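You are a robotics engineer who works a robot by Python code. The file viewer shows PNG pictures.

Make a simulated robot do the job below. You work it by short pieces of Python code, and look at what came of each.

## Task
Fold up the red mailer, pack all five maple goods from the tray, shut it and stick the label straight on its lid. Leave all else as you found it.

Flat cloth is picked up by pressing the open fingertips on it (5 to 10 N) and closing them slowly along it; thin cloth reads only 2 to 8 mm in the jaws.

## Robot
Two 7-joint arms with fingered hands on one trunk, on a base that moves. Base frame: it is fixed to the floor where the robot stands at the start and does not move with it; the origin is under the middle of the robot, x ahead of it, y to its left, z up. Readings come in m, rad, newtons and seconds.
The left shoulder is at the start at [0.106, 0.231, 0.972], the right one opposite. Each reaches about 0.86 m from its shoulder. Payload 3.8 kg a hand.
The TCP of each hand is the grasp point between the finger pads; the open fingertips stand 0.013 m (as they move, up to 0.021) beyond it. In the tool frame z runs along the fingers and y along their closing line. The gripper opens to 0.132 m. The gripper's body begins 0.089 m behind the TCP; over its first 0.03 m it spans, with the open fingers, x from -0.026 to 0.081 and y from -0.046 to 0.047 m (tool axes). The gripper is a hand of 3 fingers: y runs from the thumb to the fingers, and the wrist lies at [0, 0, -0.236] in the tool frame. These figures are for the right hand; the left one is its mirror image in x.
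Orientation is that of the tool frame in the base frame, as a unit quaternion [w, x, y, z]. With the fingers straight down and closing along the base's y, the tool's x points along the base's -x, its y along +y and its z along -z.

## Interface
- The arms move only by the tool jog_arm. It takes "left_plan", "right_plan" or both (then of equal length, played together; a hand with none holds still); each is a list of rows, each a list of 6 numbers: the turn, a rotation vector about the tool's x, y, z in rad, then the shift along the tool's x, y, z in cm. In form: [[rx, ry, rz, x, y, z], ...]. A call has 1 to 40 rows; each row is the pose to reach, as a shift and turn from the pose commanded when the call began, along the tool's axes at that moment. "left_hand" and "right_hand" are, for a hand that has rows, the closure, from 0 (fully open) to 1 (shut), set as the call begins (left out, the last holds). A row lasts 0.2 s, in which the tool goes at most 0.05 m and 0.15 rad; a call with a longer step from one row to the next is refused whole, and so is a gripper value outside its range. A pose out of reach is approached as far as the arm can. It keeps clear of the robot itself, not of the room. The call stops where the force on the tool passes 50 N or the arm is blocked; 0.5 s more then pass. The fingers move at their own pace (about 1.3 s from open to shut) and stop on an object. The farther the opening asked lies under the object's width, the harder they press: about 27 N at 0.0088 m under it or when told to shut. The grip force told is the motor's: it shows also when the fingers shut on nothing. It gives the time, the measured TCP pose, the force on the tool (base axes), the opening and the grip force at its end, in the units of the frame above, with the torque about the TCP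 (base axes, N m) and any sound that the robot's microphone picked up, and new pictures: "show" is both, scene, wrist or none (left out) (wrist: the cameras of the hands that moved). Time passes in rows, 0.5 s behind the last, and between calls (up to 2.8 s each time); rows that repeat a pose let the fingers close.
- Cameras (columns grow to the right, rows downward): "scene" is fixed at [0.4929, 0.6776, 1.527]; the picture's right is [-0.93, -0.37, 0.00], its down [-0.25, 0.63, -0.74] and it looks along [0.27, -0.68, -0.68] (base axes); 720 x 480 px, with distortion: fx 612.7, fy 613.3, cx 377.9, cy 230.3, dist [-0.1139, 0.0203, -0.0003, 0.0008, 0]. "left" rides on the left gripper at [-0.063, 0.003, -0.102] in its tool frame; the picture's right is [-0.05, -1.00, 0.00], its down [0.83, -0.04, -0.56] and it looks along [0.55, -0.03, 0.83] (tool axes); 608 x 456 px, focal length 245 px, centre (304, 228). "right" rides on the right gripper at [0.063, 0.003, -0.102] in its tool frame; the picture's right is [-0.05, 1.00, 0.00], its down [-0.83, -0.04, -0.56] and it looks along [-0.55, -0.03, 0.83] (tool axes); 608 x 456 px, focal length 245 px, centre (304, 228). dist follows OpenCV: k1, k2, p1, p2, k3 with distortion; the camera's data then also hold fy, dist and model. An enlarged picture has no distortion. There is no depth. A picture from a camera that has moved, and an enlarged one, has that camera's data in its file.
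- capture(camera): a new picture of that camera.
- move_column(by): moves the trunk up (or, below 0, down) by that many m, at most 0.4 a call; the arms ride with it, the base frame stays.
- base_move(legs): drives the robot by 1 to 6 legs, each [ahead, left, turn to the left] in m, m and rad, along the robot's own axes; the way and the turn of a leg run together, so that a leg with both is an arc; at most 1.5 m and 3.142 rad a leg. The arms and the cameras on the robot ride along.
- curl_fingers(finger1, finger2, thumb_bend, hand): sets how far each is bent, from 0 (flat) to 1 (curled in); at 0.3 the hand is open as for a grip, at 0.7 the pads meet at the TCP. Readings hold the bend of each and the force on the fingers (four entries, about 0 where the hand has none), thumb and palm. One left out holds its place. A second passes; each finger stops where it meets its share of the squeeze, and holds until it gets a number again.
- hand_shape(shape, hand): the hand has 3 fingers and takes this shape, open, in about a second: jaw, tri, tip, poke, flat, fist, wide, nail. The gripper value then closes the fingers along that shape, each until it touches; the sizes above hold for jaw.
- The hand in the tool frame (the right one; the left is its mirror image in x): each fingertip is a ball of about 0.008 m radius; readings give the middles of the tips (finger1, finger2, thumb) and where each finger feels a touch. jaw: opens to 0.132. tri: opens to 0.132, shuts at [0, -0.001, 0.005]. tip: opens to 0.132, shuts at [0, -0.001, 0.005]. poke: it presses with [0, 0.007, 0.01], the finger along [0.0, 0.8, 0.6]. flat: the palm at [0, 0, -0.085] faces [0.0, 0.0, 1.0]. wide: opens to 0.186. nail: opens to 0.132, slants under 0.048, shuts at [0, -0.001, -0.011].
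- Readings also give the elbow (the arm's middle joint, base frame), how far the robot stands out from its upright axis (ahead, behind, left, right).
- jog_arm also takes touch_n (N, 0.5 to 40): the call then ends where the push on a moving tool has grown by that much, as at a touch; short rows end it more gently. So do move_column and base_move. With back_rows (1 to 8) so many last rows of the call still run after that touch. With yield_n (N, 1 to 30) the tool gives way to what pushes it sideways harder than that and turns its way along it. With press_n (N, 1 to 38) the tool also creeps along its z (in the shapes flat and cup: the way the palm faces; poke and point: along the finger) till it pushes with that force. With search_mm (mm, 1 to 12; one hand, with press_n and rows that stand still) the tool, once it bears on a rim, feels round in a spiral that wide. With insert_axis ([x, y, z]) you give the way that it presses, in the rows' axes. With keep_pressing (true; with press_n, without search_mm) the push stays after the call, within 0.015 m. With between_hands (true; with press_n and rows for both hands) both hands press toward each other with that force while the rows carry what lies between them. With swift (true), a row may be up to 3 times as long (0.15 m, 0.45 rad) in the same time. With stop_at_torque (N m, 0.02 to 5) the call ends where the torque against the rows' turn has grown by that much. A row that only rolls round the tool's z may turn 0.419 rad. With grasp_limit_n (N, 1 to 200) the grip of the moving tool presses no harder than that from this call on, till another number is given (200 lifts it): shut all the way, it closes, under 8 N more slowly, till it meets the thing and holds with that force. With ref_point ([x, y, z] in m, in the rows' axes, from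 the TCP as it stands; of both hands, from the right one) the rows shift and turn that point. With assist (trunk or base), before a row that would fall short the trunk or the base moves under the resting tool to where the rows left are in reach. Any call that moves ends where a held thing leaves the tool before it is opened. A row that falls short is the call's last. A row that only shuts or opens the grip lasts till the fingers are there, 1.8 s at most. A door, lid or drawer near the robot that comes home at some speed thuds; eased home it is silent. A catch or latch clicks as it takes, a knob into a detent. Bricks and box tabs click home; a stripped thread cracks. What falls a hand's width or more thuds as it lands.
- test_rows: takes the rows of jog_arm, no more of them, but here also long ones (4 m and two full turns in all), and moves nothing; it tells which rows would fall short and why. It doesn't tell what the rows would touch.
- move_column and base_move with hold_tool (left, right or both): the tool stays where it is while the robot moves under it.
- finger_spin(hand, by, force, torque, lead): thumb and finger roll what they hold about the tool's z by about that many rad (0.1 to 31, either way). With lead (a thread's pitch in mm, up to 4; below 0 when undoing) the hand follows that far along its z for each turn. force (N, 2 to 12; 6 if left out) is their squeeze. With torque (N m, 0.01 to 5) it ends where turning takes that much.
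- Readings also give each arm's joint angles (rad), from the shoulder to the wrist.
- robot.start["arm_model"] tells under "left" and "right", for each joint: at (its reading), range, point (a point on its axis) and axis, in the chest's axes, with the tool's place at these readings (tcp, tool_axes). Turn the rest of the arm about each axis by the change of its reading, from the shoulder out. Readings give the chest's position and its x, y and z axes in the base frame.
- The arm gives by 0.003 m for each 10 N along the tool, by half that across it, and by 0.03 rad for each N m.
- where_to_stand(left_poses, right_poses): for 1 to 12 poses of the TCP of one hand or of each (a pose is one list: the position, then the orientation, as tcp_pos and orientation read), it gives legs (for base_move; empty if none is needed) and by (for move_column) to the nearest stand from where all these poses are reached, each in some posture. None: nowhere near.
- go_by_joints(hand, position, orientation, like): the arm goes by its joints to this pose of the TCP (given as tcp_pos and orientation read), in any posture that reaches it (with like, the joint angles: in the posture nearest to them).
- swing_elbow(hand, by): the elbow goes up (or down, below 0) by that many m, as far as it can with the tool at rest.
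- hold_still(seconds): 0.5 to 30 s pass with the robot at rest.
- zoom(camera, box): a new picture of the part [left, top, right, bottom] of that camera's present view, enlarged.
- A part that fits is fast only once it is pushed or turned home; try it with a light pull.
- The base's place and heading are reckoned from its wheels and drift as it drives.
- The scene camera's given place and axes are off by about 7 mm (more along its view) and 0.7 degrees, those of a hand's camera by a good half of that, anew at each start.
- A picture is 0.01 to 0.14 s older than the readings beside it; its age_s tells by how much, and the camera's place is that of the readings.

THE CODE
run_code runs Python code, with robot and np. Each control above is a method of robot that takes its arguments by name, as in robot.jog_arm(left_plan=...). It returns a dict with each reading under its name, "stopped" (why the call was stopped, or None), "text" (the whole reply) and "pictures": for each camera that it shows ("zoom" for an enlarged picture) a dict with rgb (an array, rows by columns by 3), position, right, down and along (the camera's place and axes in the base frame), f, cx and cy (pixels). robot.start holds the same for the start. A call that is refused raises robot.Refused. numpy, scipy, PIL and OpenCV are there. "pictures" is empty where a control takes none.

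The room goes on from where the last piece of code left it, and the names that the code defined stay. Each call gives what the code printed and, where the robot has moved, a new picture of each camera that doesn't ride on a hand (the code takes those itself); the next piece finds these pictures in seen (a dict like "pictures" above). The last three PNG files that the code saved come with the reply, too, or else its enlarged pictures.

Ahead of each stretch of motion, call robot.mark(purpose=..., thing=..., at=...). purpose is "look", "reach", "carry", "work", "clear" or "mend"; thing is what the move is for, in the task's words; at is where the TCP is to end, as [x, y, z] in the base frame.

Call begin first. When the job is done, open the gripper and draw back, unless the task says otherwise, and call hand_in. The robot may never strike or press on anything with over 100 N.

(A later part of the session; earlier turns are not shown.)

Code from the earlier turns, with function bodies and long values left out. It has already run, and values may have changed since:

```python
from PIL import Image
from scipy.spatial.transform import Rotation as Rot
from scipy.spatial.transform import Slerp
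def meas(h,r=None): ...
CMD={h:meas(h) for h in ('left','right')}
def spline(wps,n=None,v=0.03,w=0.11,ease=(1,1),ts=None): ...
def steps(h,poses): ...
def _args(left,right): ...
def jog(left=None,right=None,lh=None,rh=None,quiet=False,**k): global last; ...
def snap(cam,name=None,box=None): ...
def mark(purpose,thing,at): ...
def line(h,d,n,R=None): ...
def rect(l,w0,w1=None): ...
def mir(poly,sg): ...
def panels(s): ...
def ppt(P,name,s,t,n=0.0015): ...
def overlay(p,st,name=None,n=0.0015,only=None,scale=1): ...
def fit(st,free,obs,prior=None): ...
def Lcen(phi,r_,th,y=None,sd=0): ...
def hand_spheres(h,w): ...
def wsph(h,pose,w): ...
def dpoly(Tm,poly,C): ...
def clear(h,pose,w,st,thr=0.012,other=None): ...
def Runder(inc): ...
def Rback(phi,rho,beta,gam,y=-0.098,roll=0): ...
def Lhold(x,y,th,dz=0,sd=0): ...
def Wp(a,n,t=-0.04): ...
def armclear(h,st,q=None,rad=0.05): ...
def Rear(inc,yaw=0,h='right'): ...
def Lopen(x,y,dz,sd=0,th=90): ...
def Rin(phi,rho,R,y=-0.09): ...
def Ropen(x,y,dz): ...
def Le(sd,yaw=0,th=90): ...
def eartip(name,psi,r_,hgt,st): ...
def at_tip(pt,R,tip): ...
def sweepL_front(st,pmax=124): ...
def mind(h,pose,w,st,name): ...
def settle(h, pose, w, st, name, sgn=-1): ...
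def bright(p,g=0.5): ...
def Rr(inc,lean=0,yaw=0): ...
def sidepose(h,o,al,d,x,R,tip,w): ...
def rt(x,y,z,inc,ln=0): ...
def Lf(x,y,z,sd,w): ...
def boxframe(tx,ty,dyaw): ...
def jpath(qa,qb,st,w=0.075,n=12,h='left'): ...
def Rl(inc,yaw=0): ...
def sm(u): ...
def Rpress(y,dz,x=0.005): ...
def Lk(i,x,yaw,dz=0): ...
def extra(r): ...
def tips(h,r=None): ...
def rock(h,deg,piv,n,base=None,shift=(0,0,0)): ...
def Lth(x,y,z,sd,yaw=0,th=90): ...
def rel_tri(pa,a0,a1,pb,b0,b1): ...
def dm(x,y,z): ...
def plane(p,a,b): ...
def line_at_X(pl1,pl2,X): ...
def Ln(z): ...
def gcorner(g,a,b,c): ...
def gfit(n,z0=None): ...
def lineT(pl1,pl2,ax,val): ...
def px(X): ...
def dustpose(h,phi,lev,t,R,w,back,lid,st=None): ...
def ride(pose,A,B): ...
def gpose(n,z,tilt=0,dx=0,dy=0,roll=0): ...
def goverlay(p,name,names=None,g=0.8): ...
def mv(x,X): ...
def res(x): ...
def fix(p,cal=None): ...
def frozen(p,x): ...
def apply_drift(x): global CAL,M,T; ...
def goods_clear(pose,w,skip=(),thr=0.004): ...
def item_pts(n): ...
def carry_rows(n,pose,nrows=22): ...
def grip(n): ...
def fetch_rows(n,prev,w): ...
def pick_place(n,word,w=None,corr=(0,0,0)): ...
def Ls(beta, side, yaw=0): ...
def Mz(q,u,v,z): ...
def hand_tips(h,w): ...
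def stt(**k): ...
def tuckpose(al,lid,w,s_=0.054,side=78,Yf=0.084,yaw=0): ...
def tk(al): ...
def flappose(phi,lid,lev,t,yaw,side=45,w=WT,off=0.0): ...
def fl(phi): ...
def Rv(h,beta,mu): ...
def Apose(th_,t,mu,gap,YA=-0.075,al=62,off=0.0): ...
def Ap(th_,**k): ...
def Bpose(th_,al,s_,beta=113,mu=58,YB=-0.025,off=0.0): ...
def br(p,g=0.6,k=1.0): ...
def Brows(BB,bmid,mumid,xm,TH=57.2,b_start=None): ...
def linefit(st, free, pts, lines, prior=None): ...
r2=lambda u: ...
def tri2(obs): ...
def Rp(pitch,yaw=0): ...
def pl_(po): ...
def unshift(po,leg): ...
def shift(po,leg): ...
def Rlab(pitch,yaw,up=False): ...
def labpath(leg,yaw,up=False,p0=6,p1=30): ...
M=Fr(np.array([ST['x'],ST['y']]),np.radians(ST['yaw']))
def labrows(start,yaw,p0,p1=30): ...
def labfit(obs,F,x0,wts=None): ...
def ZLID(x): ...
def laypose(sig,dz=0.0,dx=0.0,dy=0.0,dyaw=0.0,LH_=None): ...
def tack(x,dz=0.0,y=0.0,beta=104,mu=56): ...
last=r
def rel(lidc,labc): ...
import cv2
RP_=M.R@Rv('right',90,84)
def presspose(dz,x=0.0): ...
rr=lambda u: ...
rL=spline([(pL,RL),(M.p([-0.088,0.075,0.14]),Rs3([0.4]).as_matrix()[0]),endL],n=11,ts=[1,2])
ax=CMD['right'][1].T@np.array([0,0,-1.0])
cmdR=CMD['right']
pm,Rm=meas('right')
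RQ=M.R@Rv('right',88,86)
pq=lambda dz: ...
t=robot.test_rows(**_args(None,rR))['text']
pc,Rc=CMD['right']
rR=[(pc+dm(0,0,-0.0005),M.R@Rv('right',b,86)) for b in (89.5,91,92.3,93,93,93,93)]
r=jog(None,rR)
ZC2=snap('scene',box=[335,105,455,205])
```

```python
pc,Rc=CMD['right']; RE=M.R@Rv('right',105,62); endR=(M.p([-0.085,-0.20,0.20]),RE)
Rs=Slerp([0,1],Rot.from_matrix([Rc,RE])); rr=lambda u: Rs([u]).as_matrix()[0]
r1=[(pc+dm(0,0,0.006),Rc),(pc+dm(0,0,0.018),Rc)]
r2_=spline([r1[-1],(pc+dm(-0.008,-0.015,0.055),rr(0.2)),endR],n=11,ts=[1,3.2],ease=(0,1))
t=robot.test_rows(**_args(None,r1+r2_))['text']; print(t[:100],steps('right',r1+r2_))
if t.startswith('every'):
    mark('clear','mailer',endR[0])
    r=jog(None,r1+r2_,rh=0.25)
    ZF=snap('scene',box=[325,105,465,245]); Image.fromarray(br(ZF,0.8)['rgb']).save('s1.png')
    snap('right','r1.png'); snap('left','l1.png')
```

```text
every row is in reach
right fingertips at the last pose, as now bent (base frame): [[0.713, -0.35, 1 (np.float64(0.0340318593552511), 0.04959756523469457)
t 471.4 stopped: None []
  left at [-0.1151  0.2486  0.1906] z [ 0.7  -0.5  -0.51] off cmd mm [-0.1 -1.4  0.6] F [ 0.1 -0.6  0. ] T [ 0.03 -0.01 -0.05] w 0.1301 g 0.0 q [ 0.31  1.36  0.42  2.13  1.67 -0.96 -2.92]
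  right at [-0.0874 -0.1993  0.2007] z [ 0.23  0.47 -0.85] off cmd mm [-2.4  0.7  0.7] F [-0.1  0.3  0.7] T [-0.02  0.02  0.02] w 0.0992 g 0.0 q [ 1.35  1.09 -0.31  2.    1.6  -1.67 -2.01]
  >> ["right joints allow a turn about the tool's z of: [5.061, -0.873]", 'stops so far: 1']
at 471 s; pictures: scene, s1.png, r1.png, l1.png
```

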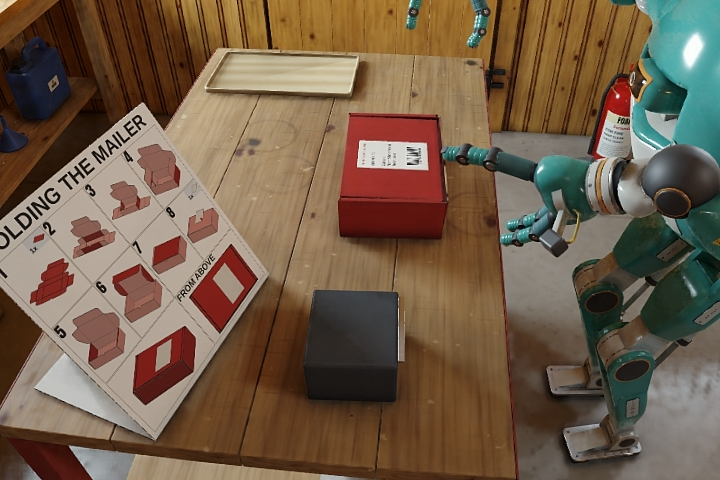

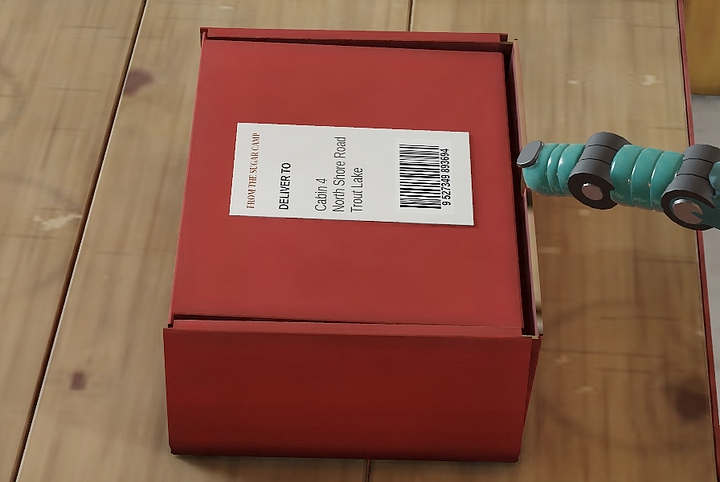

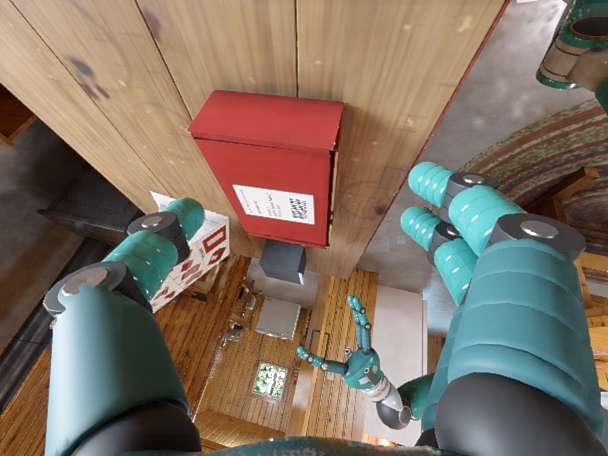

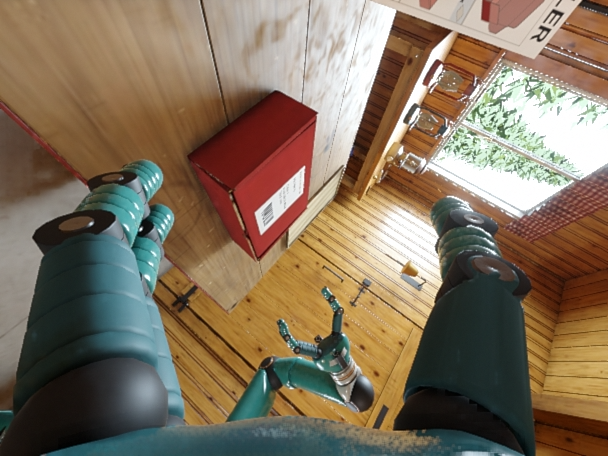

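```python
r=robot.hold_still(seconds=4)
ZG=snap('scene',box=[325,105,465,245])
a=np.asarray(ZF['rgb']).astype(float); b=np.asarray(ZG['rgb']).astype(float)
ga,gb=[cv2.GaussianBlur(x.mean(2).astype(np.float32),(0,0),1.2) for x in (a,b)]
for nm,(y0,y1,x0_,x1) in (('label',(110,240,220,490)),('lid front',(30,340,480,520))):
    print(nm,cv2.phaseCorrelate(ga[y0:y1,x0_:x1].copy(),gb[y0:y1,x0_:x1].copy()),np.abs(ga-gb)[y0:y1,x0_:x1].mean())
rel([(205,41),(504,52),(522,328),(173,314)],[(237,123),(469,132),(473,225),(229,214)])
now=np.asarray(snap('scene')['rgb']); st0=np.asarray(robot.start['pictures']['scene']['rgb'])
Image.fromarray(np.vstack([st0,now]).astype(np.uint8)).save('s2.png')
z=snap('left',box=[225,140,325,270]); Image.fromarray(br(z,0.7)['rgb']).save('l1.png')
z=snap('right',box=[200,125,350,255]); Image.fromarray(br(z,0.8)['rgb']).save('r1.png')
```

```text
label ((-0.0051488702101494255, 0.5012043955643293), 0.9609965366525741) 0.21590531
lid front ((0.00274575319768644, 0.01577302515428869), 0.9946103097498417) 0.22404143
[[0.05660000070929527, -0.03880000114440918], [-0.05730000138282776, -0.038600001484155655], [-0.05730000138282776, 0.03779999911785126], [0.05640000104904175, 0.03660000115633011]] centre [-0.0004 -0.0007] angles -0.35 0.1
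at 475 s; pictures: scene, s2.png, l1.png, r1.png
```

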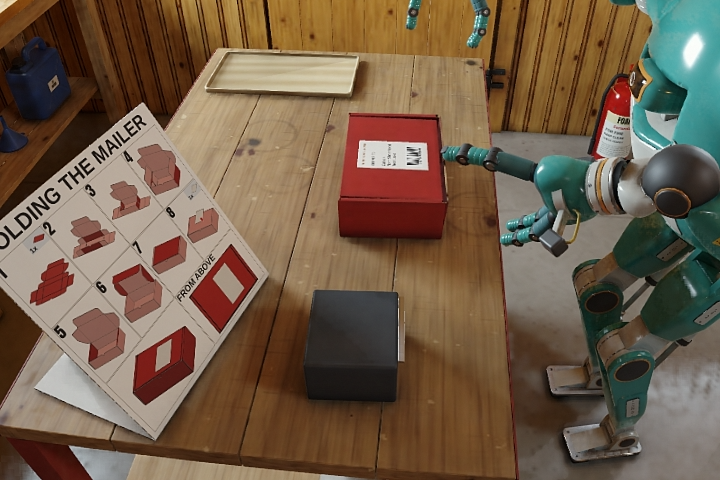

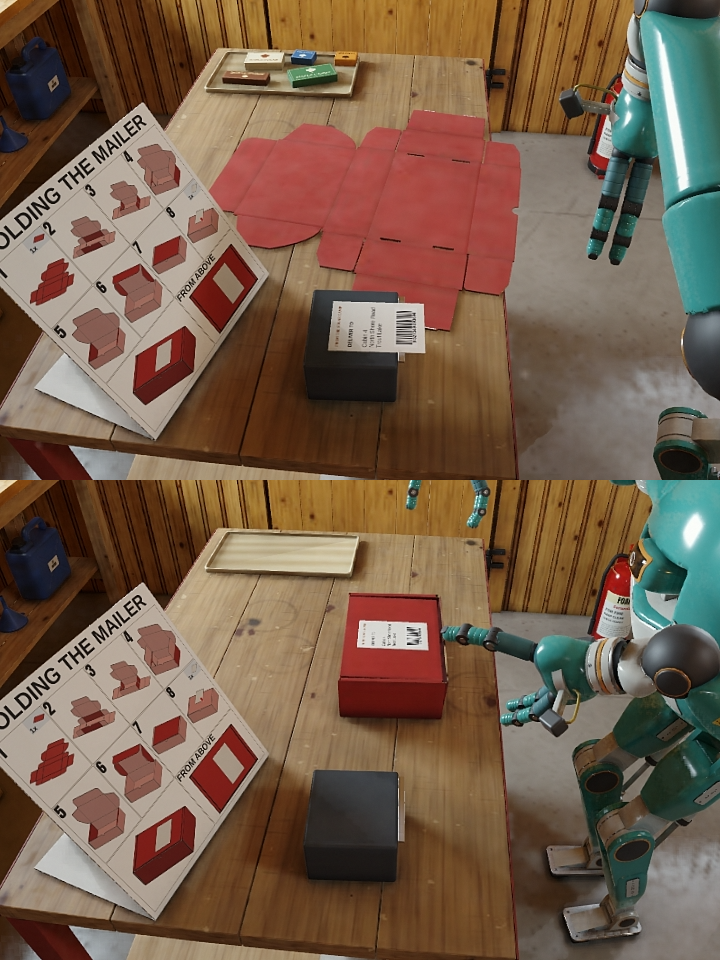

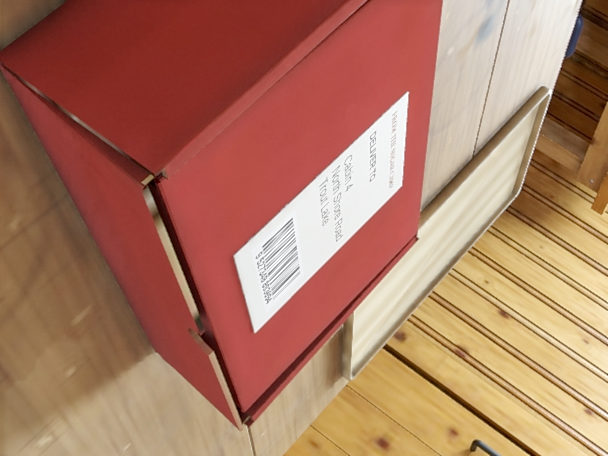

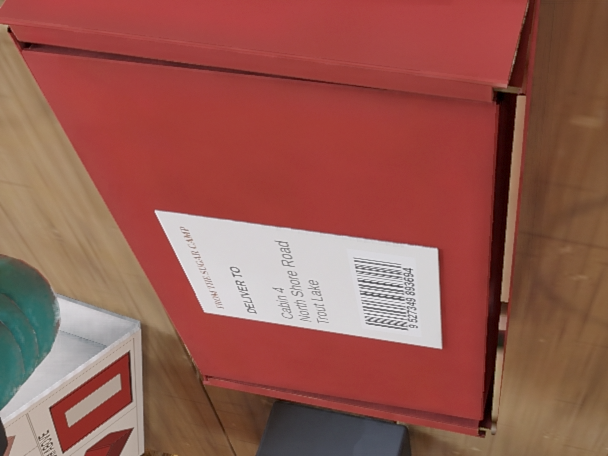

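Request:
hand_in()

```text
Handed in.
```

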